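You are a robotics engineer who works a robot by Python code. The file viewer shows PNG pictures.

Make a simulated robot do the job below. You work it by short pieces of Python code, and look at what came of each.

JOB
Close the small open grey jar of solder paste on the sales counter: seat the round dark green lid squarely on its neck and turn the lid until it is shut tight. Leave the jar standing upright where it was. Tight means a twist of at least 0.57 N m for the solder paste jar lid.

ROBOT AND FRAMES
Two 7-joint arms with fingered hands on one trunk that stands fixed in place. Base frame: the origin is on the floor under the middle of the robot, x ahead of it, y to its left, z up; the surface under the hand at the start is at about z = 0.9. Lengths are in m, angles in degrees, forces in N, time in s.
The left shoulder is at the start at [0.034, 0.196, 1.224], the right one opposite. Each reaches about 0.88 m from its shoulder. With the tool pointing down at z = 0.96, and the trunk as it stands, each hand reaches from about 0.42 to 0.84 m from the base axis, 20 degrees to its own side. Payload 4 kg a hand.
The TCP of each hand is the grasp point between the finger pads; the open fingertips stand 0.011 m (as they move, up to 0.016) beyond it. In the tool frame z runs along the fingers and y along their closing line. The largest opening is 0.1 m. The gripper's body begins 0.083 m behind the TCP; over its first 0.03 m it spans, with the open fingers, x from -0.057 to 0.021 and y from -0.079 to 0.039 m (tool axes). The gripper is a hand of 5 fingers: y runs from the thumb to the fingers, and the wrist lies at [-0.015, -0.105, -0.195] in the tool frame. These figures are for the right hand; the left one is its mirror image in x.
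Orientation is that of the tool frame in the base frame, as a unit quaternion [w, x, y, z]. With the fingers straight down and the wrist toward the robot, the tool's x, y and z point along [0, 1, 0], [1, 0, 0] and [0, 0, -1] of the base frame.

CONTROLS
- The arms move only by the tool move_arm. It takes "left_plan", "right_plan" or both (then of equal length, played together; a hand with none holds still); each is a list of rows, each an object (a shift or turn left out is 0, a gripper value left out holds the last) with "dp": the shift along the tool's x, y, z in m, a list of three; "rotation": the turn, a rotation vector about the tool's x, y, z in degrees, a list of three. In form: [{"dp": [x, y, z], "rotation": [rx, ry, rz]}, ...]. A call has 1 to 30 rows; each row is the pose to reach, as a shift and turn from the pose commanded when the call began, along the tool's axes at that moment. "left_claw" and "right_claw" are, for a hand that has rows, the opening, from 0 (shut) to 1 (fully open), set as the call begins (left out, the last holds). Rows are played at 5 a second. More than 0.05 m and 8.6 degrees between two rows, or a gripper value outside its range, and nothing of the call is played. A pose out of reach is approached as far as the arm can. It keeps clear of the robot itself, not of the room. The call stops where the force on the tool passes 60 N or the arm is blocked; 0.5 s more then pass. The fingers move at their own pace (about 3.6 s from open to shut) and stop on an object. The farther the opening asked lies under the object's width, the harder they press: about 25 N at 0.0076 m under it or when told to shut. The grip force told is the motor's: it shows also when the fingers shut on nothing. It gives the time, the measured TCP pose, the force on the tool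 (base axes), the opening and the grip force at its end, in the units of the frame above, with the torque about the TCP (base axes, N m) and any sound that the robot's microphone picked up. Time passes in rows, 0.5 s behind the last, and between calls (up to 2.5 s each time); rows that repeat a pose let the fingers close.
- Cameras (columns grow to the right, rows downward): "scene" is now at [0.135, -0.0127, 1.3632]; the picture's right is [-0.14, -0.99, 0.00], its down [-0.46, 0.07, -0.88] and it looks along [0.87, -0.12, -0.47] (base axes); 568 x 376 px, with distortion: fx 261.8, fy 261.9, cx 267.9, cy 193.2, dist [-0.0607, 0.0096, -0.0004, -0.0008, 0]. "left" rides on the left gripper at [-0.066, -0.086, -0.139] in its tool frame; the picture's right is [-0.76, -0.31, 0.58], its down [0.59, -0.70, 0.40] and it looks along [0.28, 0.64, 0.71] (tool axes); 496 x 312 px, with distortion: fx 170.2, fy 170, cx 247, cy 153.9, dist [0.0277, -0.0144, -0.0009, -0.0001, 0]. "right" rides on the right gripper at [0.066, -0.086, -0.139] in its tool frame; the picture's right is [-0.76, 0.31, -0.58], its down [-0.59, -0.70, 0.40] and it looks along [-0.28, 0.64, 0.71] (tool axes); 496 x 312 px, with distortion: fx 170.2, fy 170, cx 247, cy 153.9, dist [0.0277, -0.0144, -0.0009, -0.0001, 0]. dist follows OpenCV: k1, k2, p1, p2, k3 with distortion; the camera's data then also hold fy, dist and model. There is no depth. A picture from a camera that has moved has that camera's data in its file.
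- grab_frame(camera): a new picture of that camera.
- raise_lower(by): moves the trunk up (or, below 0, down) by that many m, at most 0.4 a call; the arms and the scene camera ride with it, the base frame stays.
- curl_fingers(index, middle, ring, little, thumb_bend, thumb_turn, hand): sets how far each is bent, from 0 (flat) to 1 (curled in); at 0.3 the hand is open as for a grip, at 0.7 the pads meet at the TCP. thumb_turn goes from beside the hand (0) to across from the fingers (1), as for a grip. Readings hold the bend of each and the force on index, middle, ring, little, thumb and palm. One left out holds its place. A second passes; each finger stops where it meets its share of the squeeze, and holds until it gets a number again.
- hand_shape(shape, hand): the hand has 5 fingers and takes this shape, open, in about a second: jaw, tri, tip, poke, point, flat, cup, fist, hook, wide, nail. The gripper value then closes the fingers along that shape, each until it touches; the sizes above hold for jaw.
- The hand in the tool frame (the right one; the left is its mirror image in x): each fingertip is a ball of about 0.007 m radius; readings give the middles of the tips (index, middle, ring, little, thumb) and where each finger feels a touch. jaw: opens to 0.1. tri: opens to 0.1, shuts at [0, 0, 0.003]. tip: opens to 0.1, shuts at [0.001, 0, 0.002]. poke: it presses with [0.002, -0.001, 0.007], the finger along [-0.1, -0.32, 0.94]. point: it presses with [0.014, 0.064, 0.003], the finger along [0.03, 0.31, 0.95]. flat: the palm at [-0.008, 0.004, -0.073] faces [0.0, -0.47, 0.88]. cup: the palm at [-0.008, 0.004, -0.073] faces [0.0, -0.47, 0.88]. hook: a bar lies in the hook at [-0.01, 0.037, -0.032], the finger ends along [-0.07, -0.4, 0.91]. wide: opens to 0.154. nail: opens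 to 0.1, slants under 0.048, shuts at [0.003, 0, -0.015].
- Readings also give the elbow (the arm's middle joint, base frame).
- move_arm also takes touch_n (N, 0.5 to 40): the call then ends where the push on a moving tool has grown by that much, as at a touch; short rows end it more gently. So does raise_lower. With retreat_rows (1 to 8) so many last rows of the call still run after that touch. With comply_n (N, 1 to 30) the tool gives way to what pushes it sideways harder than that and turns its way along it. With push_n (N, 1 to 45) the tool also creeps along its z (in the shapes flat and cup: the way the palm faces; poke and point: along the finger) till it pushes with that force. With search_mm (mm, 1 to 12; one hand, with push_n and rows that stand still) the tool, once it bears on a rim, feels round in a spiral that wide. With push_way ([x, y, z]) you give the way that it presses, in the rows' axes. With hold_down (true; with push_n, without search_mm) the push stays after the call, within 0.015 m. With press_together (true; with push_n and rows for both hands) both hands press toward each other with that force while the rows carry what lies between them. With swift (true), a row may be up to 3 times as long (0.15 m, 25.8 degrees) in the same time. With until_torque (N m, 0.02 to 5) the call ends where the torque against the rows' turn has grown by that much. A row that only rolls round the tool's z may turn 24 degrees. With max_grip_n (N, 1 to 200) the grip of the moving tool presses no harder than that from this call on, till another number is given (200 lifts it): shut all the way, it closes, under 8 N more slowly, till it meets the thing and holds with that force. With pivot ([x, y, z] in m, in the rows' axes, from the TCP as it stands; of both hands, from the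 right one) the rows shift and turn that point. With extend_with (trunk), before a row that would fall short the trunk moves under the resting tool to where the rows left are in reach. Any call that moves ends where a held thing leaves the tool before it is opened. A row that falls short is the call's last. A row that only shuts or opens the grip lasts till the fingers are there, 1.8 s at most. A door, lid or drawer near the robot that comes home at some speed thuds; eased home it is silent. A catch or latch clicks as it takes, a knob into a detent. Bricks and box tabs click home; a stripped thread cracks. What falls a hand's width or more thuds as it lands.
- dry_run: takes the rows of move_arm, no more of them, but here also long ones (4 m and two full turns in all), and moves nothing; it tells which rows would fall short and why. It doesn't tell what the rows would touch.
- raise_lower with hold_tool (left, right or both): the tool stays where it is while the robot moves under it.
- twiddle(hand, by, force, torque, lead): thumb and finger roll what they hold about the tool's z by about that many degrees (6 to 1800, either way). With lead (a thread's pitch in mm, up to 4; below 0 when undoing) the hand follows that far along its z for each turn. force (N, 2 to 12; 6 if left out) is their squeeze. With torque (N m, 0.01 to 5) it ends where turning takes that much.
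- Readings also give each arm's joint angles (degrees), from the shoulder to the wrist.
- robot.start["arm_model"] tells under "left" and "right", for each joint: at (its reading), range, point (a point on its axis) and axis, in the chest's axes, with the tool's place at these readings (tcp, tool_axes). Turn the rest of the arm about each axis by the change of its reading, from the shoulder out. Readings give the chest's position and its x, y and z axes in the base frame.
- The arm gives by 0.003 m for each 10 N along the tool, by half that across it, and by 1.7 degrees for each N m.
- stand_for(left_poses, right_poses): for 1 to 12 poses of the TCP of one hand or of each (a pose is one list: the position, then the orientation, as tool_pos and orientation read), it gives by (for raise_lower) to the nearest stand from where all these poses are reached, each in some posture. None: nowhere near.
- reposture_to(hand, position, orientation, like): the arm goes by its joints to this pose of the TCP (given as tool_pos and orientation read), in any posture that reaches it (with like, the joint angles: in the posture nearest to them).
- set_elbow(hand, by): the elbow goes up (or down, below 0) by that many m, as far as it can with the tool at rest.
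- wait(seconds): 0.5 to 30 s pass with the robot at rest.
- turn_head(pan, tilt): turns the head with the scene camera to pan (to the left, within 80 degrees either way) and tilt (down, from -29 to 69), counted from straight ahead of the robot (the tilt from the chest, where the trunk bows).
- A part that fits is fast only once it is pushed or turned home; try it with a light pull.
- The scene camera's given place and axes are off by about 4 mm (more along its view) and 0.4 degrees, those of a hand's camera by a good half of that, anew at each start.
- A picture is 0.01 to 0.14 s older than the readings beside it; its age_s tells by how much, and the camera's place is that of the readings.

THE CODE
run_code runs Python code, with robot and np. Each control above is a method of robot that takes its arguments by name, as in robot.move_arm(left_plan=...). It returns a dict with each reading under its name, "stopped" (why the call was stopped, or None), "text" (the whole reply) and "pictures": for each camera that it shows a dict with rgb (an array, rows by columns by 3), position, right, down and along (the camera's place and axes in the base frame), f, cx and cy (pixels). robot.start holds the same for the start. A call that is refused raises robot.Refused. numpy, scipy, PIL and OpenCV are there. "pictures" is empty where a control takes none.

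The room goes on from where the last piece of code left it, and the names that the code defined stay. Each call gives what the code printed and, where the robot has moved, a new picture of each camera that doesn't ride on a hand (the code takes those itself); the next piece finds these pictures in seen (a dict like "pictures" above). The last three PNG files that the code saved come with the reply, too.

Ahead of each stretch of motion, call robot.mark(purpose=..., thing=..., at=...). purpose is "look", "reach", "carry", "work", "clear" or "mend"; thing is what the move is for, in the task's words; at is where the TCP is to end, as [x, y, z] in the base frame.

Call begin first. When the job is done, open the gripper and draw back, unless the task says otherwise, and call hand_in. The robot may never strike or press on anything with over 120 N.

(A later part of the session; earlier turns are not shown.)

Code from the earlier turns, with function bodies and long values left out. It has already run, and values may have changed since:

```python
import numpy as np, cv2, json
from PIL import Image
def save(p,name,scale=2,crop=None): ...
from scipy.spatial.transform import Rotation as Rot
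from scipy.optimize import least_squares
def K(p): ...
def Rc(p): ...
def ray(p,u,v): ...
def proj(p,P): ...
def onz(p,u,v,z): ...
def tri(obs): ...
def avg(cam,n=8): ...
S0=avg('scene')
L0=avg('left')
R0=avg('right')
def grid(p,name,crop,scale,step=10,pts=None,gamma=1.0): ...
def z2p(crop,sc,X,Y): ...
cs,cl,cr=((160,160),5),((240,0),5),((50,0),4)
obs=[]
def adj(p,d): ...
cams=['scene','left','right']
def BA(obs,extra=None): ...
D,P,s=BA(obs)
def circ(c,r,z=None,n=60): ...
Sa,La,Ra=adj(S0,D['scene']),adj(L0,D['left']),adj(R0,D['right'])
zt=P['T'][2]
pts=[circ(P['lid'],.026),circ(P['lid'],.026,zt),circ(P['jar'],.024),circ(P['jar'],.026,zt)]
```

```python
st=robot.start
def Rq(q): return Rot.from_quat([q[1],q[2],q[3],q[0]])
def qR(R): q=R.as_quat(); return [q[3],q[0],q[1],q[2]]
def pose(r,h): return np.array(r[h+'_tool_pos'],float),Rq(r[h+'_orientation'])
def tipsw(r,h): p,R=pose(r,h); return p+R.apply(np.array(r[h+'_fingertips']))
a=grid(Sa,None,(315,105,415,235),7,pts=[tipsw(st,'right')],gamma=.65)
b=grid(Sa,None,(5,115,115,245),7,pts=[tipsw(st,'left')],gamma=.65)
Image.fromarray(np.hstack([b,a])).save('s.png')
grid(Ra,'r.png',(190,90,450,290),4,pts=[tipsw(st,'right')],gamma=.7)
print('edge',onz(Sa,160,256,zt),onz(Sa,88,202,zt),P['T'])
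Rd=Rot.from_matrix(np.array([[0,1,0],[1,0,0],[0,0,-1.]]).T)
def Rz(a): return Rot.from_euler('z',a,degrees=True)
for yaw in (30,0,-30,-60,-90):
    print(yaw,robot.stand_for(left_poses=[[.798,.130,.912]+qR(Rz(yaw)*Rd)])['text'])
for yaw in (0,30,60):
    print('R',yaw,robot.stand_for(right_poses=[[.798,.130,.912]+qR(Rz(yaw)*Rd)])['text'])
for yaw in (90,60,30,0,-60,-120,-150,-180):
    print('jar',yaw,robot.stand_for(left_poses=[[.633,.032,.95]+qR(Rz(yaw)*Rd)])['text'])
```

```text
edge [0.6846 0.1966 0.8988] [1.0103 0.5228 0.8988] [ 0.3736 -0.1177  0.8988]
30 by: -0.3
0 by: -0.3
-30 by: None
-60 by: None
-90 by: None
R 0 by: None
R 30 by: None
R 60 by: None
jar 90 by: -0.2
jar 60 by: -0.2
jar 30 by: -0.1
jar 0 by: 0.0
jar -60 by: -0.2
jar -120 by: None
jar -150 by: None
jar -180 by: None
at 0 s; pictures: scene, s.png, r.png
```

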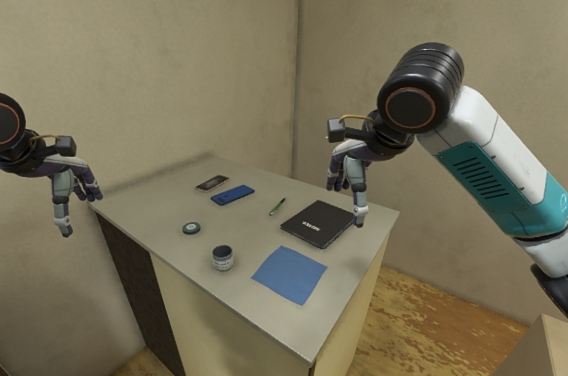

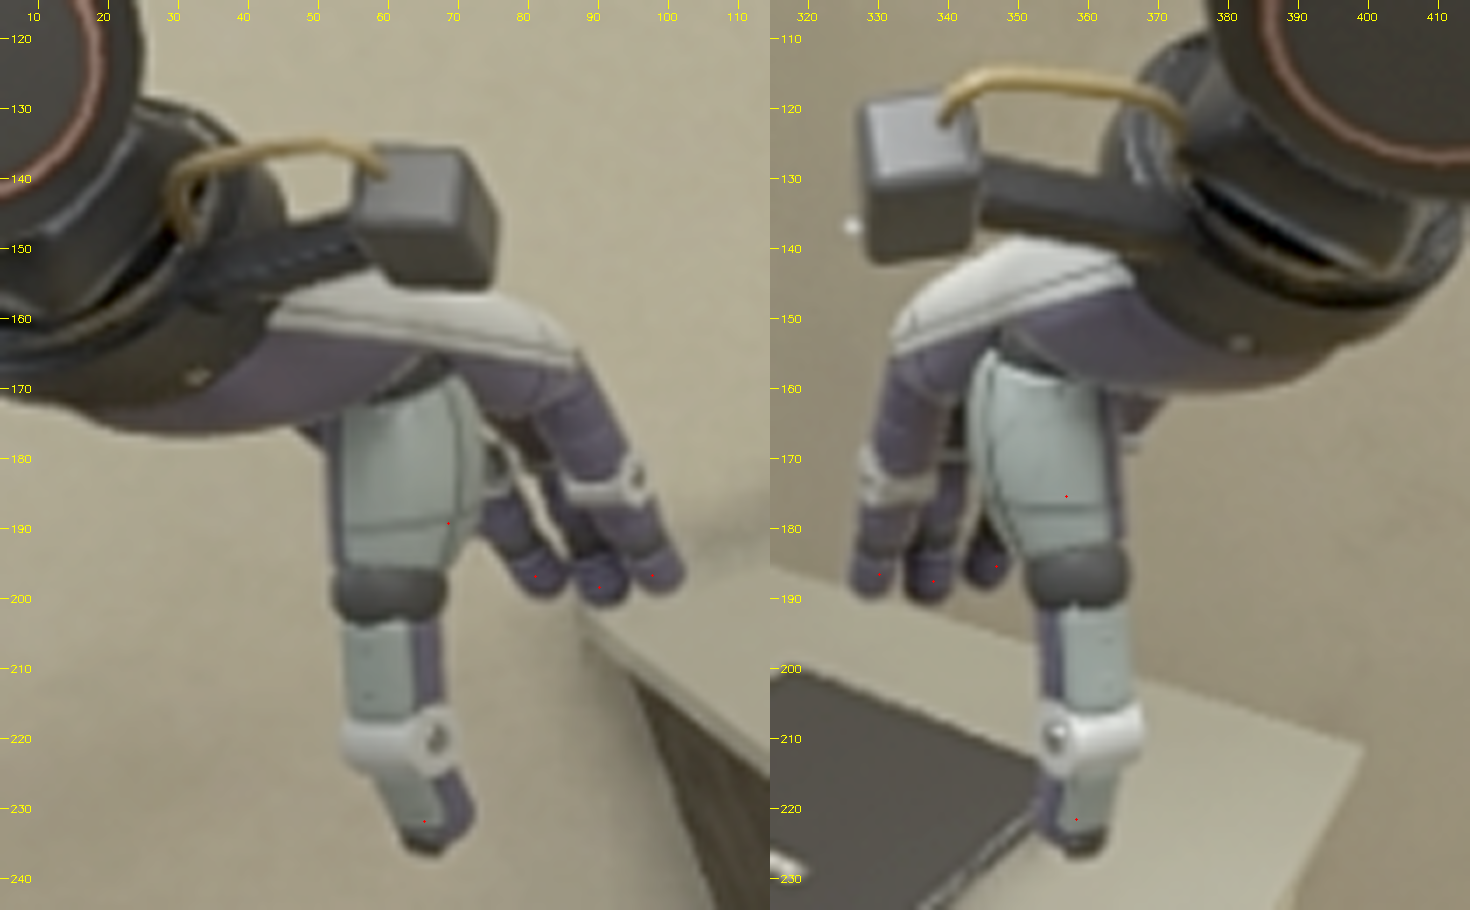

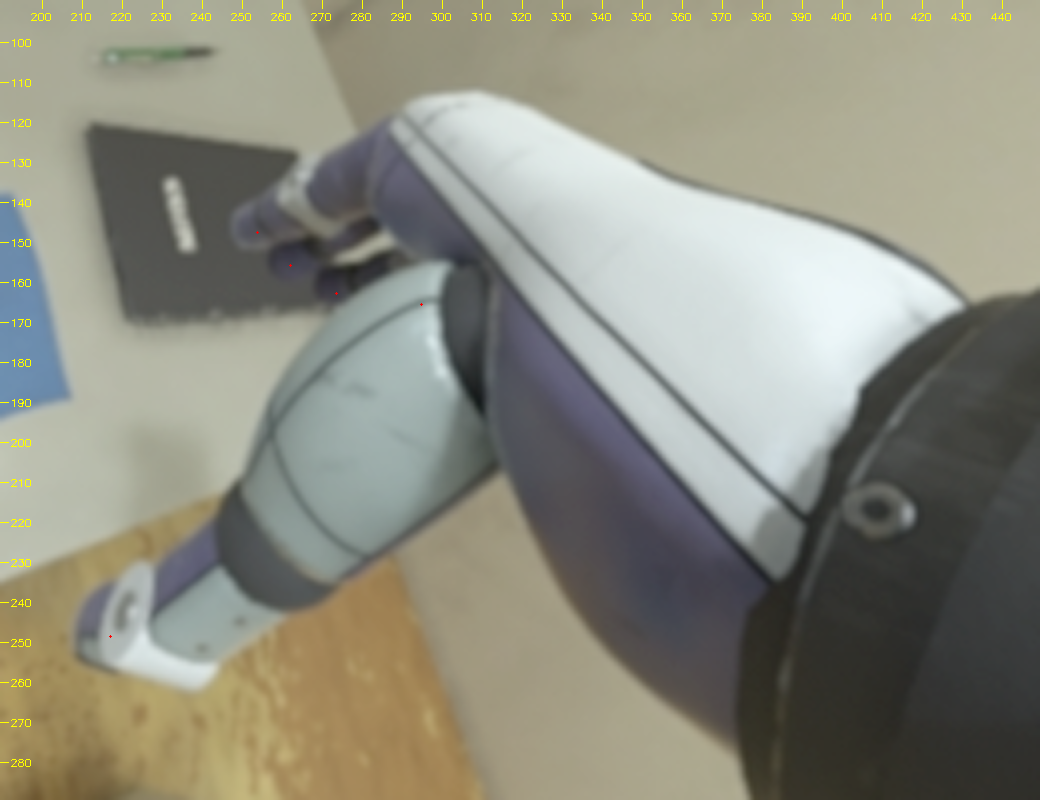

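```python
AM=st['arm_model']
def fk(h,q,chest=None):
    m=AM[h];R=np.eye(3);t=np.zeros(3);pts=[]
    for i in range(7):
        a=np.array(m['axis'][i]);p=np.array(m['point'][i]);pts.append(R@p+t)
        Ri=Rot.from_rotvec(a/np.linalg.norm(a)*np.radians(q[i]-m['at'][i])).as_matrix()
        t=t+R@(p-Ri@p);R=R@Ri
    P_=R@np.array(m['tcp'])+t;RT=R@np.array(m['tool_axes']).T;pts=np.array(pts)
    if chest is not None:
        c,C=chest;P_=c+C@P_;RT=C@RT;pts=c+pts@C.T
    return P_,RT,pts
def chest(r): return np.array(r['chest position']),np.array(r['chest axes']).T
print(fk('left',st['left_joint angles'],chest(st)))
def rows(p0,R0_,poses): return [dict(dp=[float(x) for x in R0_.inv().apply(np.array(p)-p0)],rotation=[float(x) for x in (R0_.inv()*R).as_rotvec(degrees=True)]) for p,R in poses]
pl,Rl=pose(st,'left');pr,Rr=pose(st,'right')
def Rx(a): return Rot.from_euler('x',a,degrees=True)
def Ry(a): return Rot.from_euler('y',a,degrees=True)
print(robot.dry_run(left_plan=rows(pl,Rl,[([.76,.13,.98],Rd),([.78,.13,.95],Rd),([.798,.13,.915],Rd)]))['text'])
def Rright(yaw,th,roll=0): return Rz(yaw)*Rx(90-th)*Rd*Rz(roll)
print(Rright(0,40).as_matrix().T)
for yaw in (0,30,45):
  for yl in (20,0,-30,-60):
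    r=robot.dry_run(left_plan=rows(pl,Rl,[([.633,.032,1.0],Rz(yl)*Rd),([.633,.032,.95],Rz(yl)*Rd)]),right_plan=rows(pr,Rr,[([.633,.032,.92],Rright(yaw,40))]*2))
    print(yaw,yl,r['text'])
for z in (.915,1.05):
  for x in np.arange(.72,.86,.01):
    print(z,round(x,3),robot.stand_for(left_poses=[[x,.13,z]+qR(Rd)])['text'])
```

```text
(array([0.5715, 0.2713, 1.1136]), array([[-0.    ,  0.9999,  0.001 ],
       [ 1.    ,  0.    , -0.0001],
       [-0.0002,  0.001 , -0.9999]]), array([[0.0346, 0.1263, 1.2255],
       [0.0346, 0.1973, 1.2255],
       [0.1006, 0.2577, 1.1745],
       [0.2765, 0.3916, 1.0757],
       [0.3539, 0.3683, 1.1439],
       [0.4662, 0.2863, 1.3085],
       [0.4992, 0.2863, 1.2646]]))
left hand would fall short: row 3 (row 3: the arm is stretched; short by 0.01 m and 0.0 degrees; the last pose is in reach with the trunk moved by -0.05 m; with extend_with the robot looks for a place from which the rows are in reach)
left fingertips at the last pose, as now bent (base frame): [[0.853, 0.124, 0.916], [0.855, 0.141, 0.912], [0.856, 0.158, 0.916], [0.851, 0.173, 0.937], [0.74, 0.13, 0.913]]
[[ 0.      0.6428  0.766 ]
 [ 1.      0.      0.    ]
 [ 0.      0.766  -0.6428]]
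0 20 every row is in reach
left fingertips at the last pose, as now bent (base frame): [[0.687, 0.045, 0.951], [0.683, 0.061, 0.947], [0.678, 0.078, 0.951], [0.668, 0.09, 0.972], [0.578, 0.012, 0.948]]
right fingertips at the last pose, as now bent (base frame): [[0.688, 0.035, 0.924], [0.69, 0.027, 0.909], [0.69, 0.013, 0.898], [0.686, -0.013, 0.9], [0.575, 0.033, 0.918]]
0 0 every row is in reach
left fingertips at the last pose, as now bent (base frame): [[0.688, 0.026, 0.951], [0.69, 0.043, 0.947], [0.691, 0.06, 0.951], [0.686, 0.075, 0.972], [0.575, 0.032, 0.948]]
right fingertips at the last pose, as now bent (base frame): [[0.688, 0.035, 0.924], [0.69, 0.027, 0.909], [0.69, 0.013, 0.898], [0.686, -0.013, 0.9], [0.575, 0.033, 0.918]]
0 -30 every row is in reach
left fingertips at the last pose, as now bent (base frame): [[0.678, -0.001, 0.951], [0.688, 0.013, 0.947], [0.697, 0.027, 0.951], [0.7, 0.042, 0.972], [0.583, 0.061, 0.948]]
right fingertips at the last pose, as now bent (base frame): [[0.688, 0.035, 0.924], [0.69, 0.027, 0.909], [0.69, 0.013, 0.898], [0.686, -0.013, 0.9], [0.575, 0.033, 0.918]]
0 -60 every row is in reach
left fingertips at the last pose, as now bent (base frame): [[0.655, -0.019, 0.951], [0.671, -0.012, 0.947], [0.686, -0.005, 0.951], [0.697, 0.007, 0.972], [0.604, 0.082, 0.948]]
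right fingertips at the last pose, as now bent (base frame): [[0.688, 0.035, 0.924], [0.69, 0.027, 0.909], [0.69, 0.013, 0.898], [0.686, -0.013, 0.9], [0.575, 0.033, 0.918]]
30 20 every row is in reach
left fingertips at the last pose, as now bent (base frame): [[0.687, 0.045, 0.951], [0.683, 0.061, 0.947], [0.678, 0.078, 0.951], [0.668, 0.09, 0.972], [0.578, 0.012, 0.948]]
right fingertips at the last pose, as now bent (base frame): [[0.679, 0.062, 0.924], [0.684, 0.056, 0.909], [0.691, 0.044, 0.898], [0.701, 0.02, 0.9], [0.581, 0.004, 0.918]]
30 0 every row is in reach
left fingertips at the last pose, as now bent (base frame): [[0.688, 0.026, 0.951], [0.69, 0.043, 0.947], [0.691, 0.06, 0.951], [0.686, 0.075, 0.972], [0.575, 0.032, 0.948]]
right fingertips at the last pose, as now bent (base frame): [[0.679, 0.062, 0.924], [0.684, 0.056, 0.909], [0.691, 0.044, 0.898], [0.701, 0.02, 0.9], [0.581, 0.004, 0.918]]
30 -30 every row is in reach
left fingertips at the last pose, as now bent (base frame): [[0.678, -0.001, 0.951], [0.688, 0.013, 0.947], [0.697, 0.027, 0.951], [0.7, 0.042, 0.972], [0.583, 0.061, 0.948]]
right fingertips at the last pose, as now bent (base frame): [[0.679, 0.062, 0.924], [0.684, 0.056, 0.909], [0.691, 0.044, 0.898], [0.701, 0.02, 0.9], [0.581, 0.004, 0.918]]
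30 -60 every row is in reach
left fingertips at the last pose, as now bent (base frame): [[0.655, -0.019, 0.951], [0.671, -0.012, 0.947], [0.686, -0.005, 0.951], [0.697, 0.007, 0.972], [0.604, 0.082, 0.948]]
right fingertips at the last pose, as now bent (base frame): [[0.679, 0.062, 0.924], [0.684, 0.056, 0.909], [0.691, 0.044, 0.898], [0.701, 0.02, 0.9], [0.581, 0.004, 0.918]]
45 20 right hand would fall short: row 1, 2 (row 1: the arm is stretched; short by 0.004 m and 1.0 degrees; the last pose is in reach with the trunk moved by -0.15 m; with extend_with the robot looks for a place from which the rows are in reach)
left fingertips at the last pose, as now bent (base frame): [[0.687, 0.045, 0.951], [0.683, 0.061, 0.947], [0.678, 0.078, 0.951], [0.668, 0.09, 0.972], [0.578, 0.012, 0.948]]
right fingertips at the last pose, as now bent (base frame): [[0.669, 0.073, 0.924], [0.676, 0.069, 0.909], [0.686, 0.059, 0.898], [0.701, 0.038, 0.9], [0.59, -0.008, 0.918]]
45 0 right hand would fall short: row 1, 2 (row 1: the arm is stretched; short by 0.004 m and 1.0 degrees; the last pose is in reach with the trunk moved by -0.15 m; with extend_with the robot looks for a place from which the rows are in reach)
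left fingertips at the last pose, as now bent (base frame): [[0.688, 0.026, 0.951], [0.69, 0.043, 0.947], [0.691, 0.06, 0.951], [0.686, 0.075, 0.972], [0.575, 0.032, 0.948]]
right fingertips at the last pose, as now bent (base frame): [[0.669, 0.073, 0.924], [0.676, 0.069, 0.909], [0.686, 0.059, 0.898], [0.701, 0.038, 0.9], [0.59, -0.008, 0.918]]
45 -30 right hand would fall short: row 1, 2 (row 1: the arm is stretched; short by 0.004 m and 1.0 degrees; the last pose is in reach with the trunk moved by -0.15 m; with extend_with the robot looks for a place from which the rows are in reach)
left fingertips at the last pose, as now bent (base frame): [[0.678, -0.001, 0.951], [0.688, 0.013, 0.947], [0.697, 0.027, 0.951], [0.7, 0.042, 0.972], [0.583, 0.061, 0.948]]
right fingertips at the last pose, as now bent (base frame): [[0.669, 0.073, 0.924], [0.676, 0.069, 0.909], [0.686, 0.059, 0.898], [0.701, 0.038, 0.9], [0.59, -0.008, 0.918]]
45 -60 right hand would fall short: row 1, 2 (row 1: the arm is stretched; short by 0.004 m and 1.0 degrees; the last pose is in reach with the trunk moved by -0.15 m; with extend_with the robot looks for a place from which the rows are in reach)
left fingertips at the last pose, as now bent (base frame): [[0.655, -0.019, 0.951], [0.671, -0.012, 0.947], [0.686, -0.005, 0.951], [0.697, 0.007, 0.972], [0.604, 0.082, 0.948]]
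right fingertips at the last pose, as now bent (base frame): [[0.669, 0.073, 0.924], [0.676, 0.069, 0.909], [0.686, 0.059, 0.898], [0.701, 0.038, 0.9], [0.59, -0.008, 0.918]]
0.915 0.72 by: -0.3
0.915 0.73 by: -0.3
0.915 0.74 by: -0.3
0.915 0.75 by: -0.3
0.915 0.76 by: -0.3
0.915 0.77 by: -0.3
0.915 0.78 by: -0.3
0.915 0.79 by: -0.3
0.915 0.8 by: -0.3
0.915 0.81 by: -0.3
0.915 0.82 by: None
0.915 0.83 by: None
0.915 0.84 by: None
0.915 0.85 by: None
0.915 0.86 by: None
1.05 0.72 by: 0.0
1.05 0.73 by: 0.0
1.05 0.74 by: 0.0
1.05 0.75 by: 0.0
1.05 0.76 by: 0.0
1.05 0.77 by: -0.1
1.05 0.78 by: None
1.05 0.79 by: None
1.05 0.8 by: None
1.05 0.81 by: None
1.05 0.82 by: None
1.05 0.83 by: None
1.05 0.84 by: None
1.05 0.85 by: None
1.05 0.86 by: None
at 0 s; pictures: scene
```

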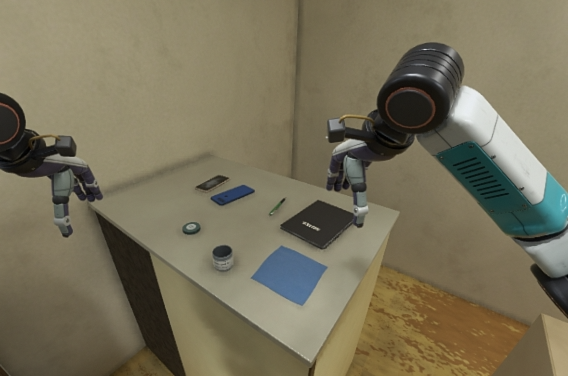

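```python
def intool(p,r,h,mirror=False):
    P_,R=pose(r,h);q=dict(p);M=np.diag([-1. if mirror else 1.,1,1])
    q['position']=M@R.inv().apply(np.array(p['position'])-P_)
    for k in('right','down','along'): q[k]=M@R.inv().apply(p[k])
    return q
c1=intool(Sa,st,'right');c2=intool(Sa,st,'left',True);c3=intool(Ra,st,'right')
f1=lambda X,Y:(c1,*z2p((315,105),7,X-770,Y));f2=lambda X,Y:(c2,*z2p((5,115),7,X,Y));f3=lambda X,Y:(c3,*z2p((190,90),4,X,Y))
print('idx tip',tri([f1(872,577),f2(660,570),f3(256,224)]))
print('idx PIP screw',tri([f1(868,480),f2(638,476),f3(292,188)]))
print('idx PIP centre',tri([f1(895,482),f2(608,484),f3(310,198)]))
print('idx base',tri([f1(925,370),f2(545,385),f3(400,175)]))
print('thumb screw',tri([f1(1055,737),f2(435,740),f3(127,608)]))
print('thumb IP',tri([f1(1090,736),f2(400,742),f3(150,622)]))
print('thumb knuckle',tri([f1(1077,577),f2(390,592),f3(275,550)]))
print('thumb base',tri([f1(1045,370),f2(400,400),f3(470,370)]))
print('thumb end',tri([f1(1080,850),f2(425,848)]))
print('cam box',tri([f1(920,178),f2(425,218)]))
for h in('left','right'):
    P_,RT,pts=fk(h,st[h+'_joint angles']);print(h,(pts[-2:]-P_)@RT)
```

```text
idx tip (array([0.0065, 0.0583, 0.0011]), [array([-0.04, -0.56]), array([0.05, 0.47]), array([-0.05,  0.06])])
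idx PIP screw (array([ 0.0184,  0.039 , -0.0366]), [array([ 0.06, -0.47]), array([-0.73,  0.88]), array([-0.5 , -1.67])])
idx PIP centre (array([ 0.0107,  0.0409, -0.0349]), [array([-0.09, -0.52]), array([0.11, 0.4 ]), array([0.05, 0.24])])
idx base (array([ 0.016 ,  0.0174, -0.0734]), [array([ 0.16, -0.22]), array([-0.61,  0.48]), array([-0.72, -1.71])])
thumb screw (array([ 0.0086, -0.0564, -0.0179]), [array([-0.21, -0.02]), array([-0.06,  0.04]), array([0.24, 0.17])])
thumb IP (array([ 0.0019, -0.057 , -0.018 ]), [array([-0.78, -0.06]), array([0.46, 0.2 ]), array([1.76, 1.7 ])])
thumb knuckle (array([ 0.0053, -0.0472, -0.0515]), [array([-0.26, -0.28]), array([-0.44,  0.28]), array([-0.29, -0.4 ])])
thumb base (array([ 0.0125, -0.0317, -0.0913]), [array([-0.67, -0.09]), array([-1.1 ,  0.24]), array([-0.57, -1.13])])
thumb end (array([ 0.0029, -0.0658,  0.0053]), [array([-0.03, -0.05]), array([-0.01,  0.03])])
cam box (array([ 0.0623, -0.0778, -0.1451]), [array([ 0.02, -0.48]), array([0.11, 0.4 ])])
left [[ 0.015  -0.1051 -0.195 ]
 [ 0.015  -0.0721 -0.151 ]]
right [[-0.015  -0.1052 -0.1949]
 [-0.015  -0.0722 -0.151 ]]
at 0 s; pictures: none, as the robot has not moved
```

```python
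FING={'index':dict(m=[.013,.021,-.064],o=[.006,.056,0],s=[.006,.007,.002]),
'middle':dict(m=[-.008,.023,-.066],o=[-.011,.057,.004],s=[-.011,.007,.004]),
'ring':dict(m=[-.028,.021,-.068],o=[-.028,.058,0],s=[-.027,.008,0]),
'little':dict(m=[-.047,.015,-.073],o=[-.043,.054,-.021],s=[-.043,.009,-.012])}
def f2d(m,L1,L2,q):
    a=np.radians(62-q);b=np.radians(62-2.155*q)
    p=np.array(m[1:])+L1*np.array([np.sin(a),np.cos(a)]);return p,p+L2*np.array([np.sin(b),np.cos(b)])
for n,F in FING.items():
    s_=least_squares(lambda x:np.r_[f2d(F['m'],.45*x[0],.55*x[0],x[1])[1]-F['o'][1:],f2d(F['m'],.45*x[0],.55*x[0],x[2])[1]-F['s'][1:]],[.075,18,44],x_scale=[.01,10,10])
    F['L'],F['qo'],F['qs']=s_.x;print(n,s_.x,s_.fun,f2d(F['m'],.45*F['L'],.55*F['L'],0))
def seg(a,b,ra,rb,n=6): return [np.r_[np.array(a)*(1-t)+np.array(b)*t,ra*(1-t)+rb*t] for t in np.linspace(0,1,n)]
def finger(n,q):
    F=FING[n];p,t=f2d(F['m'],.45*F['L'],.55*F['L'],q)
    p=np.r_[(F['m'][0]+F['o'][0])/2,p];t=np.r_[F['o'][0],t]
    return np.array(seg(F['m'],p,.011,.0085,4)+seg(p,t,.008,.007,7))
def thumb(q):
    j=np.array([.007,-.042,-.068]);ip=np.array([.002,-.057,-.018]);t=np.array([0,-.058,.003])
    R1=Rx(-q);ip2=j+R1.apply(ip-j);t2=ip2+(R1*R1).apply(t-ip)
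    k=j+(ip2-j)*.35
    return np.array(seg([.01,-.033,-.09],k,.015,.012,4)+seg(k,ip2,.0095,.0095,6)+seg(ip2,t2,.0095,.008,4))
PALM=np.array(seg([-.047,.015,-.073],[-.04,-.05,-.112],.011,.017)+seg([.012,.02,-.066],[.005,-.05,-.112],.012,.017)+seg([-.018,.02,-.07],[-.018,-.05,-.115],.014,.02)+seg([-.015,-.06,-.135],[-.015,-.105,-.195],.035,.048,4)+[[.064,-.082,-.143,.022]]+seg([.064,-.082,-.143],[0,-.07,-.145],.008,.008,4))
print([thumb(q)[-1] for q in (0,15,30)])
from scipy.optimize import brentq
def rmodel(th,roll,cf,oth,hmin=.0025):
    R=Rright(0,th,roll);M=R.as_matrix()
    T=thumb(14.5);tt=M@T[-1,:3]
    parts=[T];tips=[]
    for n in FING:
        if n in cf:
            q=brentq(lambda q:np.linalg.norm((M@finger(n,q)[-1,:3]-tt)[:2])-.066,5,45);Fg=finger(n,q);tips.append(M@Fg[-1,:3])
        else: Fg=finger(n,oth[n])
        parts.append(Fg)
    S=np.vstack(parts+[PALM]);W=S.copy();W[:,:3]=S[:,:3]@M.T
    c=(tt+np.mean(tips,0))/2;low=(W[:,2]-W[:,3]);off=np.r_[-c[:2],hmin-low.min()]
    W[:,:3]+=off
    return W,off,tt[2]+off[2],[t[2]+off[2] for t in tips],S[low.argmin()],len(T)
def clear(W,rad=.036,h=.043):
    r=np.hypot(W[:,0],W[:,1]);return np.hypot(r-rad,np.minimum(W[:,2]-h,0))-W[:,3]-.0075
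for cf,oth in [(('index','middle'),dict(ring=81,little=81)),(('index','middle'),dict(ring=0,little=0)),(('index',),dict(middle=81,ring=81,little=81)),(('middle',),dict(index=0,ring=0,little=0)),(('middle','ring'),dict(index=0,little=0)),(('ring',),dict(index=0,middle=0,little=0))]:
    print(cf,oth);res=[]
    for th in range(10,56,5):
        for roll in range(-30,11,5):
            try: W,off,ht,hf,lo,nt=rmodel(th,roll,cf,oth)
            except ValueError: continue
            c=clear(W)
            if abs(ht-np.mean(hf))<.009 and max(hf+[ht])<.032: res.append((round(c.min(),4),round(c[:nt].min(),4),round(c[nt:].min(),4),th,roll,round(ht,4),np.round(hf,4),lo))
    for r in sorted(res,key=lambda r:-r[0])[:4]: print('   ',*r)
```

```text
index [ 0.0747 20.3781 45.0984] [ 0.0001  0.0002  0.0001 -0.0002] (array([ 0.0507, -0.0482]), array([ 0.087 , -0.0289]))
middle [ 0.0799 22.0636 45.6539] [ 0.      0.0001  0.0001 -0.0001] (array([ 0.0547, -0.0491]), array([ 0.0935, -0.0285]))
ring [ 0.078  20.4102 44.5151] [-0.0004 -0.001  -0.0004  0.0011] (array([ 0.052 , -0.0515]), array([ 0.0899, -0.0314]))
little [ 0.0663 15.3788 41.2118] [ 0.0003  0.0004  0.0001 -0.0006] (array([ 0.0413, -0.059 ]), array([ 0.0735, -0.0419]))
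[array([ 0.   , -0.058,  0.003,  0.008]), array([ 0.    , -0.0339,  0.0029,  0.008 ]), array([ 0.    , -0.0123, -0.0058,  0.008 ])]
('index', 'middle') {'ring': 81, 'little': 81}
    -0.0108 -0.0054 -0.0108 35 0 0.0218 [0.0251 0.0095] [-0.011   0.0313  0.0088  0.007 ]
    -0.0111 -0.0095 -0.0111 45 5 0.0255 [0.0236 0.0095] [-0.011   0.0321  0.0088  0.007 ]
    -0.0116 -0.0066 -0.0116 40 0 0.0217 [0.0244 0.0095] [-0.011   0.0313  0.0088  0.007 ]
    -0.0122 -0.002 -0.0122 35 -5 0.0174 [0.0254 0.0098] [-0.045   0.0053 -0.0448  0.0085]
('index', 'middle') {'ring': 0, 'little': 0}
    -0.0108 -0.0054 -0.0108 35 0 0.0218 [0.0251 0.0095] [-0.011   0.0313  0.0088  0.007 ]
    -0.011 0.0 -0.011 30 -5 0.017 [0.0257 0.0095] [-0.011   0.0305  0.0088  0.007 ]
    -0.0111 -0.005 -0.0111 30 0 0.0243 [0.028  0.0119] [-0.043   0.0735 -0.0419  0.007 ]
    -0.0111 -0.0095 -0.0111 45 5 0.0255 [0.0236 0.0095] [-0.011   0.0321  0.0088  0.007 ]
('index',) {'middle': 81, 'ring': 81, 'little': 81}
    -0.0056 -0.0053 -0.0056 40 5 0.0173 [0.0156] [-0.045   0.0053 -0.0448  0.0085]
    -0.0066 -0.005 -0.0066 45 5 0.0114 [0.0095] [0.006 0.031 0.006 0.007]
    -0.0076 -0.0063 -0.0076 35 5 0.0232 [0.0217] [-0.045   0.0053 -0.0448  0.0085]
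    -0.0076 -0.0031 -0.0076 40 0 0.0147 [0.0174] [-0.045   0.0053 -0.0448  0.0085]
('middle',) {'index': 0, 'ring': 0, 'little': 0}
    0.0028 0.0036 0.0028 25 -10 0.0155 [0.0134] [-0.047  0.015 -0.073  0.011]
    0.0012 0.0078 0.0012 25 -15 0.0109 [0.014] [-0.047  0.015 -0.073  0.011]
    -0.0006 -0.0006 0.0002 30 -5 0.017 [0.0095] [-0.011   0.0305  0.0088  0.007 ]
    -0.0012 -0.0012 0.0035 25 -5 0.0208 [0.0136] [-0.043   0.0735 -0.0419  0.007 ]
('middle', 'ring') {'index': 0, 'little': 0}
    -0.0056 0.0018 -0.0056 20 -15 0.0208 [0.0246 0.0095] [-0.028   0.0261  0.005   0.007 ]
    -0.007 -0.0059 -0.007 15 -10 0.0303 [0.0293 0.0136] [-0.04  -0.05  -0.112  0.017]
    -0.007 0.0001 -0.007 25 -15 0.0206 [0.0237 0.0095] [-0.028   0.0261  0.005   0.007 ]
    -0.0083 -0.0014 -0.0083 30 -15 0.0203 [0.0227 0.0095] [-0.028  0.026  0.005  0.007]
('ring',) {'index': 0, 'middle': 0, 'little': 0}
    -0.0011 0.0023 -0.0011 20 -20 0.0204 [0.0143] [-0.04  -0.05  -0.112  0.017]
    -0.0031 0.0009 -0.0031 20 -25 0.0235 [0.0227] [-0.015 -0.105 -0.195  0.048]
    -0.0055 0.0036 -0.0055 25 -20 0.0155 [0.0095] [-0.028   0.0253  0.0049  0.007 ]
    -0.0078 0.0083 -0.0078 25 -25 0.0105 [0.0096] [ 0.     -0.0347  0.003   0.008 ]
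at 0 s; pictures: none, as the robot has not moved
```

```python
J=np.array([.633,.0324,.95])
for seq in ([0,20,40,50,60,70,80,90,100,110],[0,-30,-60,-70,-80,-90,-100,-110,-120,-130]):
    print(seq,robot.dry_run(left_plan=rows(pl,Rl,[(J,Rz(y)*Rd) for y in seq]))['text'].split('\n')[0])
for yaw in (-10,0,10,20,30):
    print(yaw,robot.dry_run(right_plan=rows(pr,Rr,[([.633,.032,.917],Rright(yaw,25,-10))]))['text'].split('\n')[0])
def ik(h,p,R,ch,q0,w=1e-4):
    lo,hi=np.array(AM[h]['range']).T
    def f(q):
        P_,RT,pts=fk(h,q,ch);return np.r_[(P_-p)*10,Rot.from_matrix(RT@R.as_matrix().T).as_rotvec(),w*(q-q0)]
    s_=least_squares(f,np.clip(q0,lo+2.1,hi-2.1),bounds=(lo+2,hi-2));return s_.x,np.linalg.norm(s_.fun[:3])/10,np.degrees(np.linalg.norm(s_.fun[3:6])),fk(h,s_.x,ch)[2][3]
c0,C0=chest(st)
for by in (-.06,-.1):
    ch=(c0+[0,0,by],C0);print(by)
    for tilt in (0,8):
      for yw in (-10,0,10): print(' lid',tilt,yw,*[np.round(x,3) for x in ik('left',np.array([.798,.13,.915]),Rz(yw)*Rd*Ry(tilt),ch,np.array(st['left_joint angles']))])
    q=np.array(st['left_joint angles'])
    for y in (0,30,60,75,90,30,0,-60,-90,-105):
        o=ik('left',J,Rz(y)*Rd,ch,q);q=o[0];print(' ',y,*[np.round(x,3) for x in o])
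    print(' right',*[np.round(x,3) for x in ik('right',np.array([.633,.032,.917]),Rright(15,25,-10),ch,np.array(st['right_joint angles']))])
```

```text
[0, 20, 40, 50, 60, 70, 80, 90, 100, 110] left hand would fall short: row 10 (row 10: the arm is stretched; short by 0.002 m and 10.0 degrees; the last pose is in reach with the trunk moved by -0.1 m; with extend_with the robot looks for a place from which the rows are in reach)
[0, -30, -60, -70, -80, -90, -100, -110, -120, -130] left hand would fall short: row 9, 10 (row 9: the arm is stretched; short by 0.002 m and 5.0 degrees; the last pose is in reach with the trunk moved by -0.15 m; with extend_with the robot looks for a place from which the rows are in reach)
-10 every row is in reach
0 every row is in reach
10 every row is in reach
20 every row is in reach
30 every row is in reach
-0.06
 lid 0 -10 [ 83.149  -0.517 -27.987  11.002  30.675 -52.586  -5.378] 0.001 0.705 [0.377 0.18  1.135]
 lid 0 0 [ 82.045  -0.926 -31.902  14.328  24.959 -54.931  10.282] 0.0 0.075 [0.376 0.176 1.127]
 lid 0 10 [ 83.076  -2.786 -35.258  12.174  20.005 -55.697  24.082] 0.0 0.178 [0.376 0.163 1.133]
 lid 8 -10 [ 82.414  -1.737 -33.252  13.635  25.116 -53.956  -1.28 ] 0.0 0.096 [0.376 0.17  1.129]
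 lid 8 0 [ 83.537  -3.724 -36.671  11.038  20.122 -54.234  12.553] 0.001 0.633 [0.375 0.157 1.135]
 lid 8 10 [ 83.662  -4.968 -40.578  10.711  16.257 -56.111  26.236] 0.002 2.061 [0.374 0.148 1.135]
  0 [ 57.091   9.44  -38.556  88.383  18.084 -96.249  37.835] 0.0 0.001 [0.326 0.235 0.986]
  30 [  59.303    2.012  -40.384   81.343    2.438 -108.973   61.28 ] 0.0 0.001 [0.334 0.19  0.996]
  60 [  57.05   -19.749  -15.908   65.417  -38.489 -113.      66.719] 0.0 0.004 [0.312 0.074 1.003]
  75 [  57.685  -21.     -14.507   62.22   -41.724 -113.      78.021] 0.007 6.561 [0.312 0.067 1.007]
  90 [  58.31   -21.     -14.078   59.951  -41.452 -113.      89.956] 0.015 14.195 [0.313 0.068 1.01 ]
  30 [  51.735  -10.294  -22.848   81.339  -19.669 -106.629   45.134] 0.0 0.002 [0.306 0.124 0.967]
  0 [ 49.412  -4.049 -20.885  88.38   -0.283 -98.852  21.194] 0.0 0.001 [0.303 0.162 0.952]
  -60 [ 55.728   0.141 -11.939  74.251  37.698 -97.508 -35.793] 0.0 0.003 [0.327 0.192 0.983]
  -90 [  65.622   -0.429  -12.051   53.555   49.152 -103.884  -65.905] 0.0 0.002 [0.354 0.189 1.036]
  -105 [  73.163   -1.822  -13.817   37.876   51.751 -106.587  -82.921] 0.0 0.002 [0.367 0.179 1.079]
 right [ 42.214   7.147 -14.719  66.994  80.815 -62.538   1.39 ] 0.0 0.005 [ 0.275 -0.23   0.921]
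-0.1
 lid 0 -10 [ 86.22   -0.268 -27.942  12.106  30.711 -57.097  -4.841] 0.0 0.205 [0.379 0.182 1.113]
 lid 0 0 [ 83.158   0.537 -31.93   20.141  24.95  -61.136  11.39 ] 0.0 0.028 [0.377 0.185 1.094]
 lid 0 10 [ 84.027  -1.109 -34.79   18.556  19.955 -62.335  24.368] 0.0 0.034 [0.377 0.173 1.098]
 lid 8 -10 [ 83.485  -0.127 -33.507  19.701  25.307 -60.271  -0.121] 0.0 0.03 [0.377 0.18  1.095]
 lid 8 0 [ 86.446  -3.352 -36.133  12.633  20.667 -58.909  11.72 ] 0.0 0.147 [0.377 0.159 1.113]
 lid 8 10 [ 87.151  -5.078 -39.608  10.767  16.893 -59.943  24.556] 0.001 1.533 [0.375 0.148 1.116]
  0 [  61.268    8.859  -37.664   88.394   20.079 -100.193   37.488] 0.0 0.001 [0.339 0.232 0.968]
  30 [  63.699    1.797  -40.027   81.354    4.748 -112.527   60.555] 0.0 0.001 [0.346 0.189 0.979]
  60 [  58.362  -21.     -14.03    69.461  -41.433 -113.      61.751] 0.003 3.665 [0.314 0.068 0.97 ]
  75 [  57.918  -21.     -15.009   68.417  -43.358 -113.      73.322] 0.01 11.581 [0.312 0.067 0.968]
  90 [  57.458  -21.     -15.178   67.828  -44.161 -113.      84.888] 0.016 19.814 [0.311 0.067 0.966]
  30 [  55.415  -12.535  -20.037   81.351  -21.829 -109.858   41.66 ] 0.0 0.002 [0.317 0.113 0.947]
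  0 [  53.007   -7.036  -17.49    88.391   -2.618 -103.148   18.029] 0.0 0.001 [0.314 0.146 0.931]
  -60 [  59.323   -2.716   -7.883   74.263   34.465 -102.677  -36.023] 0.0 0.003 [0.337 0.177 0.962]
  -90 [  68.994   -2.468   -7.75    53.571   45.786 -108.249  -64.865] 0.0 0.002 [0.36  0.179 1.015]
  -105 [  76.441   -3.226   -9.458   37.9     48.454 -110.394  -81.445] 0.0 0.002 [0.372 0.173 1.058]
 right [ 44.222   8.44  -15.746  71.305  79.774 -63.458   7.92 ] 0.0 0.005 [ 0.282 -0.237  0.89 ]
at 0 s; pictures: scene
```

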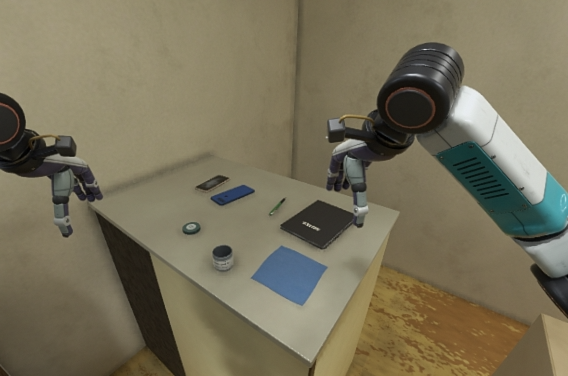

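```python
def show(r,hs=('left','right')):
    print('t',r['time_s'],'stopped',r['stopped'],{k:v for k,v in r.items() if not k.startswith(('left_','right_')) and k not in('text','pictures','stopped','time_s')})
    for h in hs: print(h,{k[len(h)+1:]:(np.array(v).tolist() if not isinstance(v,(str,dict)) else v) for k,v in r.items() if k.startswith(h+'_')})
robot.mark(purpose='reach',thing='round dark green lid',at=[.798,.130,.915])
r=robot.raise_lower(by=-.10);print(r['text'])
r=robot.hand_shape(shape='tri',hand='left')
robot.mark(purpose='reach',thing='grey jar of solder paste',at=[.633,.032,.917])
r=robot.curl_fingers(hand='right',index=0,ring=0,little=0)
print(r['text'])
S1=avg('scene',4);L1=avg('left',4);R1=avg('right',4);r1=r
save(S1,'s.png',2);save(L1,'l.png',2);save(R1,'r.png',2)
```

```text
time_s: 1.8
left_tool_pos: [0.5715, 0.2716, 1.0143]
left_orientation: [0.0, 0.707, 0.707, 0.0]
left_contact_force: [-0.6, -0.2, 0.3]
left_ft_torque: [0.05, 0.01, 0.03]
left_finger_gap: 0.0998
left_gripper_force: 0.0
left_shape: jaw
left_bend: [0.3, 0.3, 0.3, 0.3, 0.3, 0.98]
left_finger forces: [0.0, 0.0, 0.0, 0.0, 0.1, 0.1]
left_fingertips: [[-0.0065, 0.0543, -0.0005], [0.0112, 0.0578, 0.004], [0.0282, 0.0585, -0.0004], [0.0428, 0.0532, -0.0213], [0.0001, -0.0584, 0.0029]]
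left_joint angles: [57.0, 37.0, -15.4, 109.2, 41.6, -109.1, 25.0]
left_elbow: [0.2844, 0.3979, 0.9714]
right_tool_pos: [0.5024, -0.1939, 1.0361]
right_orientation: [0.001, 0.707, 0.707, 0.001]
right_contact_force: [-0.3, -0.2, 0.0]
right_ft_torque: [-0.02, -0.02, 0.04]
right_finger_gap: 0.0997
right_gripper_force: 0.0
right_shape: jaw
right_bend: [0.3, 0.3, 0.3, 0.3, 0.3, 0.98]
right_finger forces: [0.1, 0.0, 0.0, 0.0, 0.0, 0.0]
right_fingertips: [[0.0056, 0.0549, 0.0], [-0.011, 0.0567, 0.0042], [-0.0282, 0.0561, 0.0005], [-0.0436, 0.053, -0.021], [0.0001, -0.0575, 0.0034]]
right_joint angles: [65.7, 41.8, -29.4, 124.3, 52.8, -114.5, 48.2]
right_elbow: [0.2972, -0.4146, 1.0113]
trunk travel left (down, up): [-0.322, 0.425]
chest position: [0.0323, -0.0003, 1.1235]
chest axes: [[0.9944, 0.0005, -0.1057], [-0.0005, 1.0, 0.0001], [0.1057, 0.0, 0.9944]]
head pan, tilt: [-8.0, 27.9]
time_s: 4.0
left_tool_pos: [0.5723, 0.2697, 1.012]
left_orientation: [0.0, 0.707, 0.707, 0.0]
left_contact_force: [0.1, -0.4, 0.1]
left_mean force: [0.0, 0.01, 0.2]
left_ft_torque: [-0.02, 0.0, 0.01]
left_finger_gap: 0.0998
left_gripper_force: 0.0
left_shape: tri
left_bend: [0.31, 0.3, 0.94, 0.96, 0.29, 0.98]
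left_finger forces: [0.1, 0.0, 0.0, 0.1, 0.1, 0.0]
left_fingertips: [[-0.0088, 0.0549, 0.0003], [0.0089, 0.0562, 0.0041], [0.0231, -0.0159, -0.0409], [0.0344, -0.0155, -0.0491], [0.0001, -0.0584, 0.0029]]
left_joint angles: [57.1, 37.0, -15.5, 109.2, 41.6, -109.2, 25.0]
left_elbow: [0.2879, 0.395, 0.9715]
right_tool_pos: [0.5029, -0.1939, 1.0366]
right_orientation: [0.001, 0.708, 0.707, 0.001]
right_contact_force: [-0.2, 0.4, -0.7]
right_mean force: [0.11, -0.18, 0.19]
right_ft_torque: [-0.03, 0.02, 0.01]
right_finger_gap: 0.1205
right_gripper_force: 0.0
right_shape: fingers
right_bend: [0.14, 0.3, 0.05, 0.08, 0.07, 1.0]
right_finger forces: [0.1, 0.0, 0.0, 0.0, 0.0, 0.0]
right_fingertips: [[0.0102, 0.0753, -0.0111], [-0.011, 0.0567, 0.0042], [-0.0317, 0.0869, -0.0186], [-0.0505, 0.0678, -0.032], [0.0001, -0.0575, 0.0034]]
right_joint angles: [65.7, 41.7, -29.5, 124.3, 52.8, -114.5, 48.2]
right_elbow: [0.2945, -0.4126, 1.0098]
trunk travel left (down, up): [-0.322, 0.425]
chest position: [0.0321, -0.0006, 1.1246]
chest axes: [[0.9943, -0.0004, -0.1062], [0.0004, 1.0, 0.0], [0.1062, 0.0, 0.9943]]
head pan, tilt: [-8.0, 28.0]
at 4 s; pictures: scene, s.png, l.png, r.png
```

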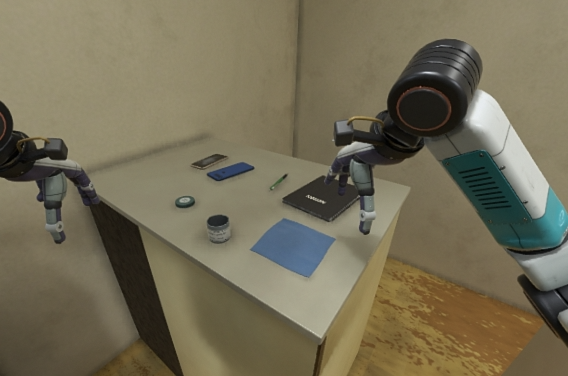

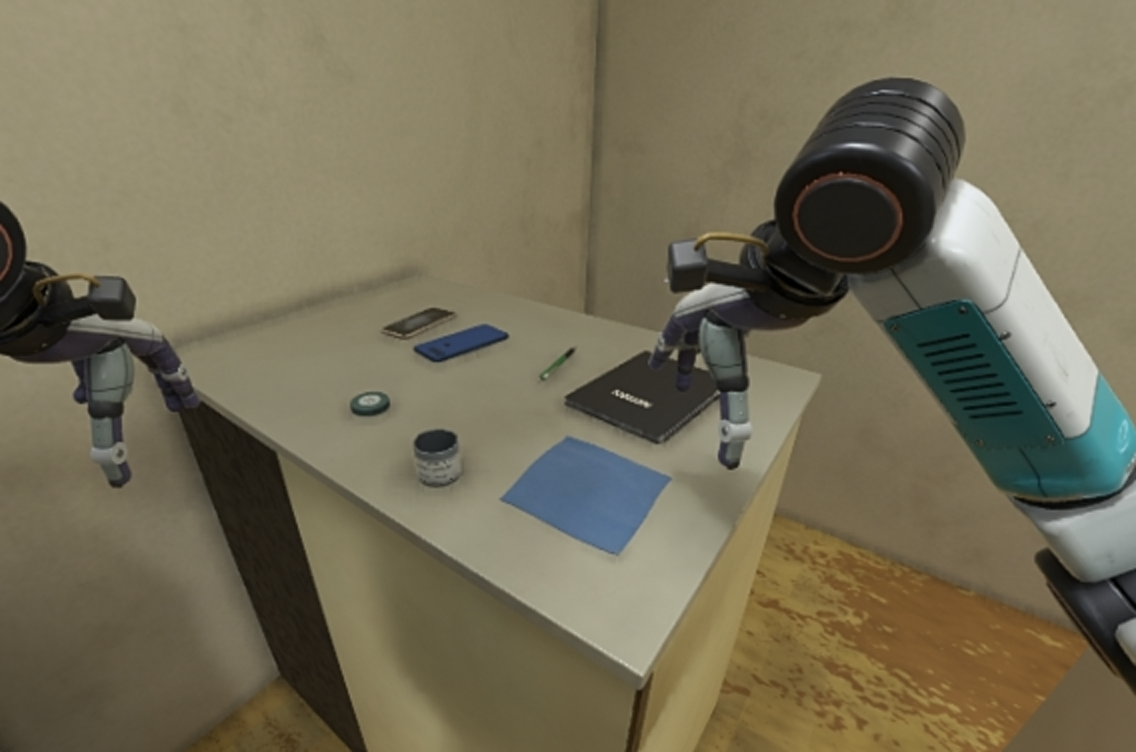

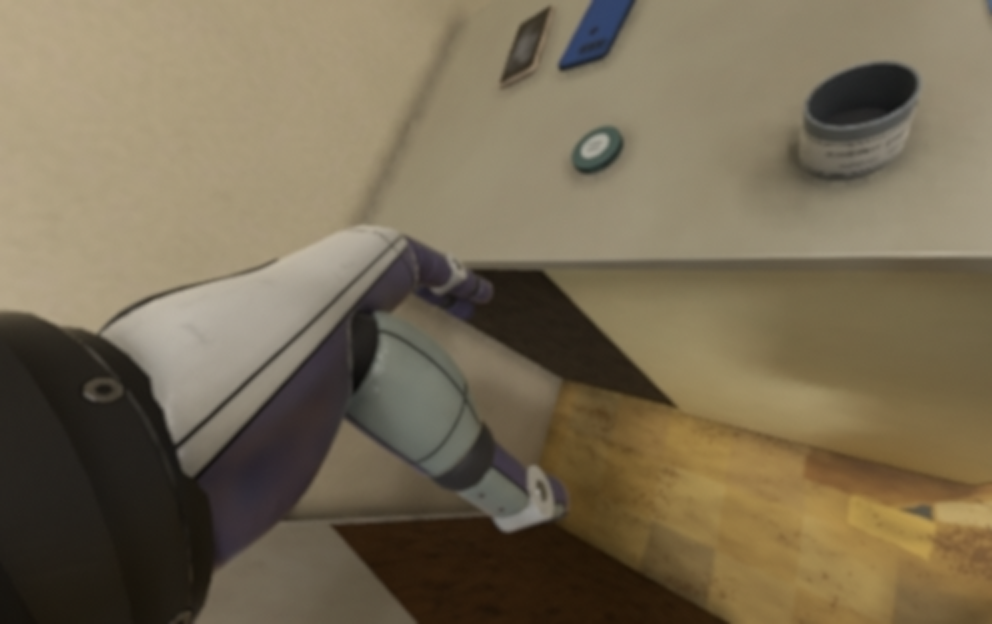

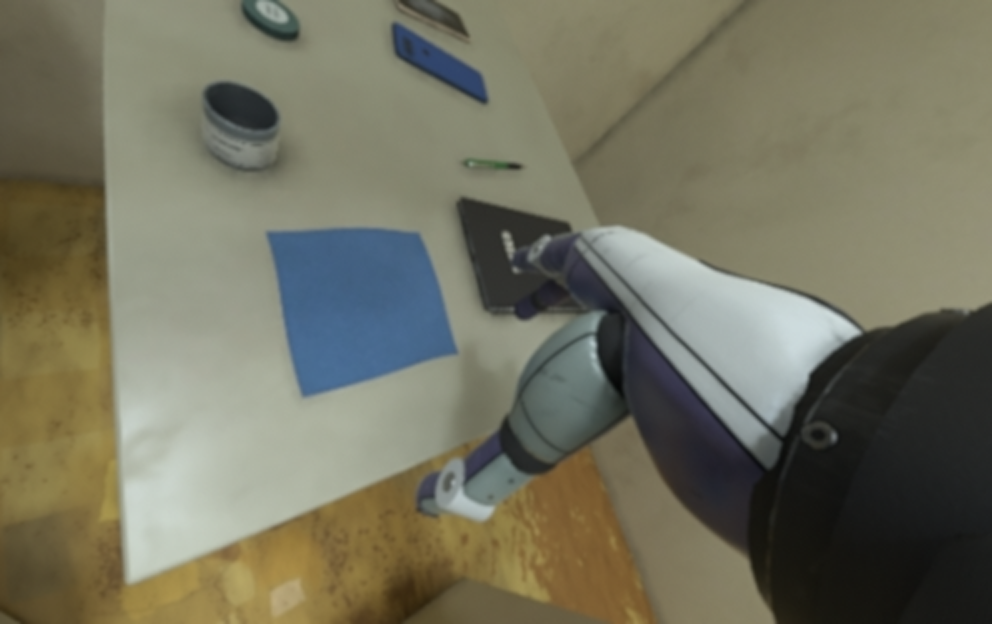

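```python
from scipy.spatial.transform import Slerp
CMD={'left':pose(r,'left'),'right':pose(r,'right')}
def interp(a,b,n,ease=True,via=None):
    sl=Slerp([0,1],Rot.concatenate([a[1],b[1]]));out=[]
    for i in range(1,n+1):
        t=i/n
        if ease: t=.5*t+.5*(3*t*t-2*t**3)
        p=np.array(a[0])*(1-t)+np.array(b[0])*t if via is None else (1-t)**2*np.array(a[0])+2*t*(1-t)*np.array(via)+t*t*np.array(b[0])
        out.append((p,sl(min(t,1))))
    return out
LOG=[]
def go(left=None,right=None,dry=False,**kw):
    a={}
    if left: a['left_plan']=rows(*CMD['left'],left)
    if right: a['right_plan']=rows(*CMD['right'],right)
    if dry: return robot.dry_run(**a)['text']
    r=robot.move_arm(**a,**kw);LOG.append(r)
    for h,pl_ in(('left',left),('right',right)):
        if pl_:
            m=pose(r,h);print(h,'meas-goal',m[0]-pl_[-1][0],(m[1]*pl_[-1][1].inv()).as_rotvec(degrees=True))
            CMD[h]=m if (r['stopped'] or 'push_n' in kw or 'comply_n' in kw) else (np.array(pl_[-1][0]),pl_[-1][1])
    return r
lp=interp(CMD['left'],(np.array([.795,.130,.950]),Rd*Ry(6)),13,via=[.74,.16,1.0])
rp=interp(CMD['right'],(np.array([.643,-.025,.965]),Rright(12,30,-12)),13,via=[.60,-.10,1.03])
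print((Rd*Ry(6)).apply([[-.0088,.033,.005],[.0089,.033,.009]]))
print(go(lp,rp,dry=True))
```

```text
[[ 0.033  -0.0082 -0.0059]
 [ 0.033   0.0098 -0.008 ]]
every row is in reach
left fingertips at the last pose, as now bent (base frame): [[0.849, 0.122, 0.949], [0.851, 0.14, 0.947], [0.777, 0.149, 0.994], [0.778, 0.159, 1.003], [0.736, 0.131, 0.947]]
right fingertips at the last pose, as now bent (base frame): [[0.712, -0.007, 0.992], [0.698, -0.009, 0.964], [0.737, -0.028, 0.963], [0.727, -0.053, 0.95], [0.587, -0.04, 0.953]]
at 4 s; pictures: scene
```

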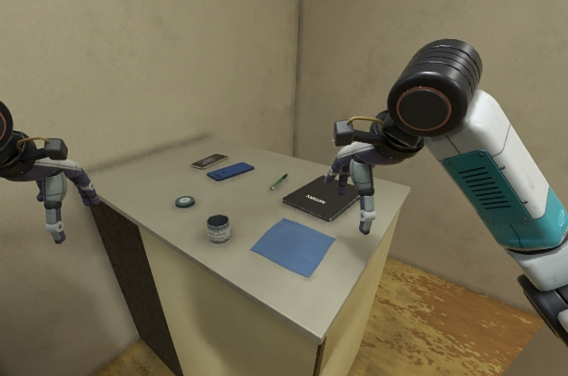

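```python
robot.mark(purpose='reach',thing='round dark green lid (left hand) and grey jar (right hand)',at=[.795,.130,.950])
r=go(lp,rp,left_claw=.64);print(r['text'])
S2=avg('scene',6);L2=avg('left',6);R2=avg('right',6);r2=r
save(S2,'s.png',2);save(L2,'l.png',2);save(R2,'r.png',2)
```

```text
left meas-goal [-0.0001  0.0008 -0.0006] [-0.2428  0.0809  0.0042]
right meas-goal [-0.0003  0.0005  0.0005] [-0.0924  0.3517 -0.1431]
time_s: 7.7
left_tool_pos: [0.7949, 0.1308, 0.9494]
left_orientation: [-0.036, 0.706, 0.706, 0.035]
left_contact_force: [0.2, -0.6, -1.0]
left_ft_torque: [0.0, 0.0, -0.01]
left_finger_gap: 0.0636
left_gripper_force: 0.1
left_shape: tri
left_bend: [0.44, 0.45, 0.94, 0.96, 0.45, 1.0]
left_finger forces: [0.1, 0.0, 0.0, 0.0, 0.0, 0.0]
left_fingertips: [[-0.0089, 0.0394, 0.0044], [0.0088, 0.0387, 0.0045], [0.0239, -0.0167, -0.041], [0.0337, -0.0154, -0.0485], [-0.0002, -0.039, 0.0027]]
left_joint angles: [83.3, 5.4, -38.6, 39.3, 24.1, -74.3, 17.4]
left_elbow: [0.3907, 0.2101, 1.0697]
right_tool_pos: [0.6427, -0.0245, 0.9655]
right_orientation: [-0.355, 0.474, 0.725, 0.352]
right_contact_force: [-0.5, 0.9, 0.6]
right_ft_torque: [0.02, 0.01, -0.02]
right_finger_gap: 0.1381
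right_gripper_force: 0.0
right_shape: fingers
right_bend: [0.0, 0.3, 0.0, 0.0, 0.2, 1.0]
right_finger forces: [0.0, 0.0, 0.1, 0.0, 0.0, 0.1]
right_fingertips: [[0.0123, 0.0925, -0.0267], [-0.011, 0.0567, 0.0042], [-0.0319, 0.094, -0.0267], [-0.0542, 0.0734, -0.0387], [0.0001, -0.0575, 0.0034]]
right_joint angles: [50.2, 20.1, -20.8, 81.4, 83.0, -62.6, 16.7]
right_elbow: [0.3008, -0.3033, 0.9094]
left joints allow a turn about the tool's z of: [30.0, -30.0]
right joints allow a turn about the tool's z of: [130.0, -70.0]
trunk travel left (down, up): [-0.322, 0.425]
chest position: [0.032, -0.0006, 1.1254]
chest axes: [[0.9944, -0.0001, -0.1055], [0.0001, 1.0, 0.0], [0.1055, 0.0, 0.9944]]
head pan, tilt: [-8.0, 28.0]
at 8 s; pictures: scene, s.png, l.png, r.png
```

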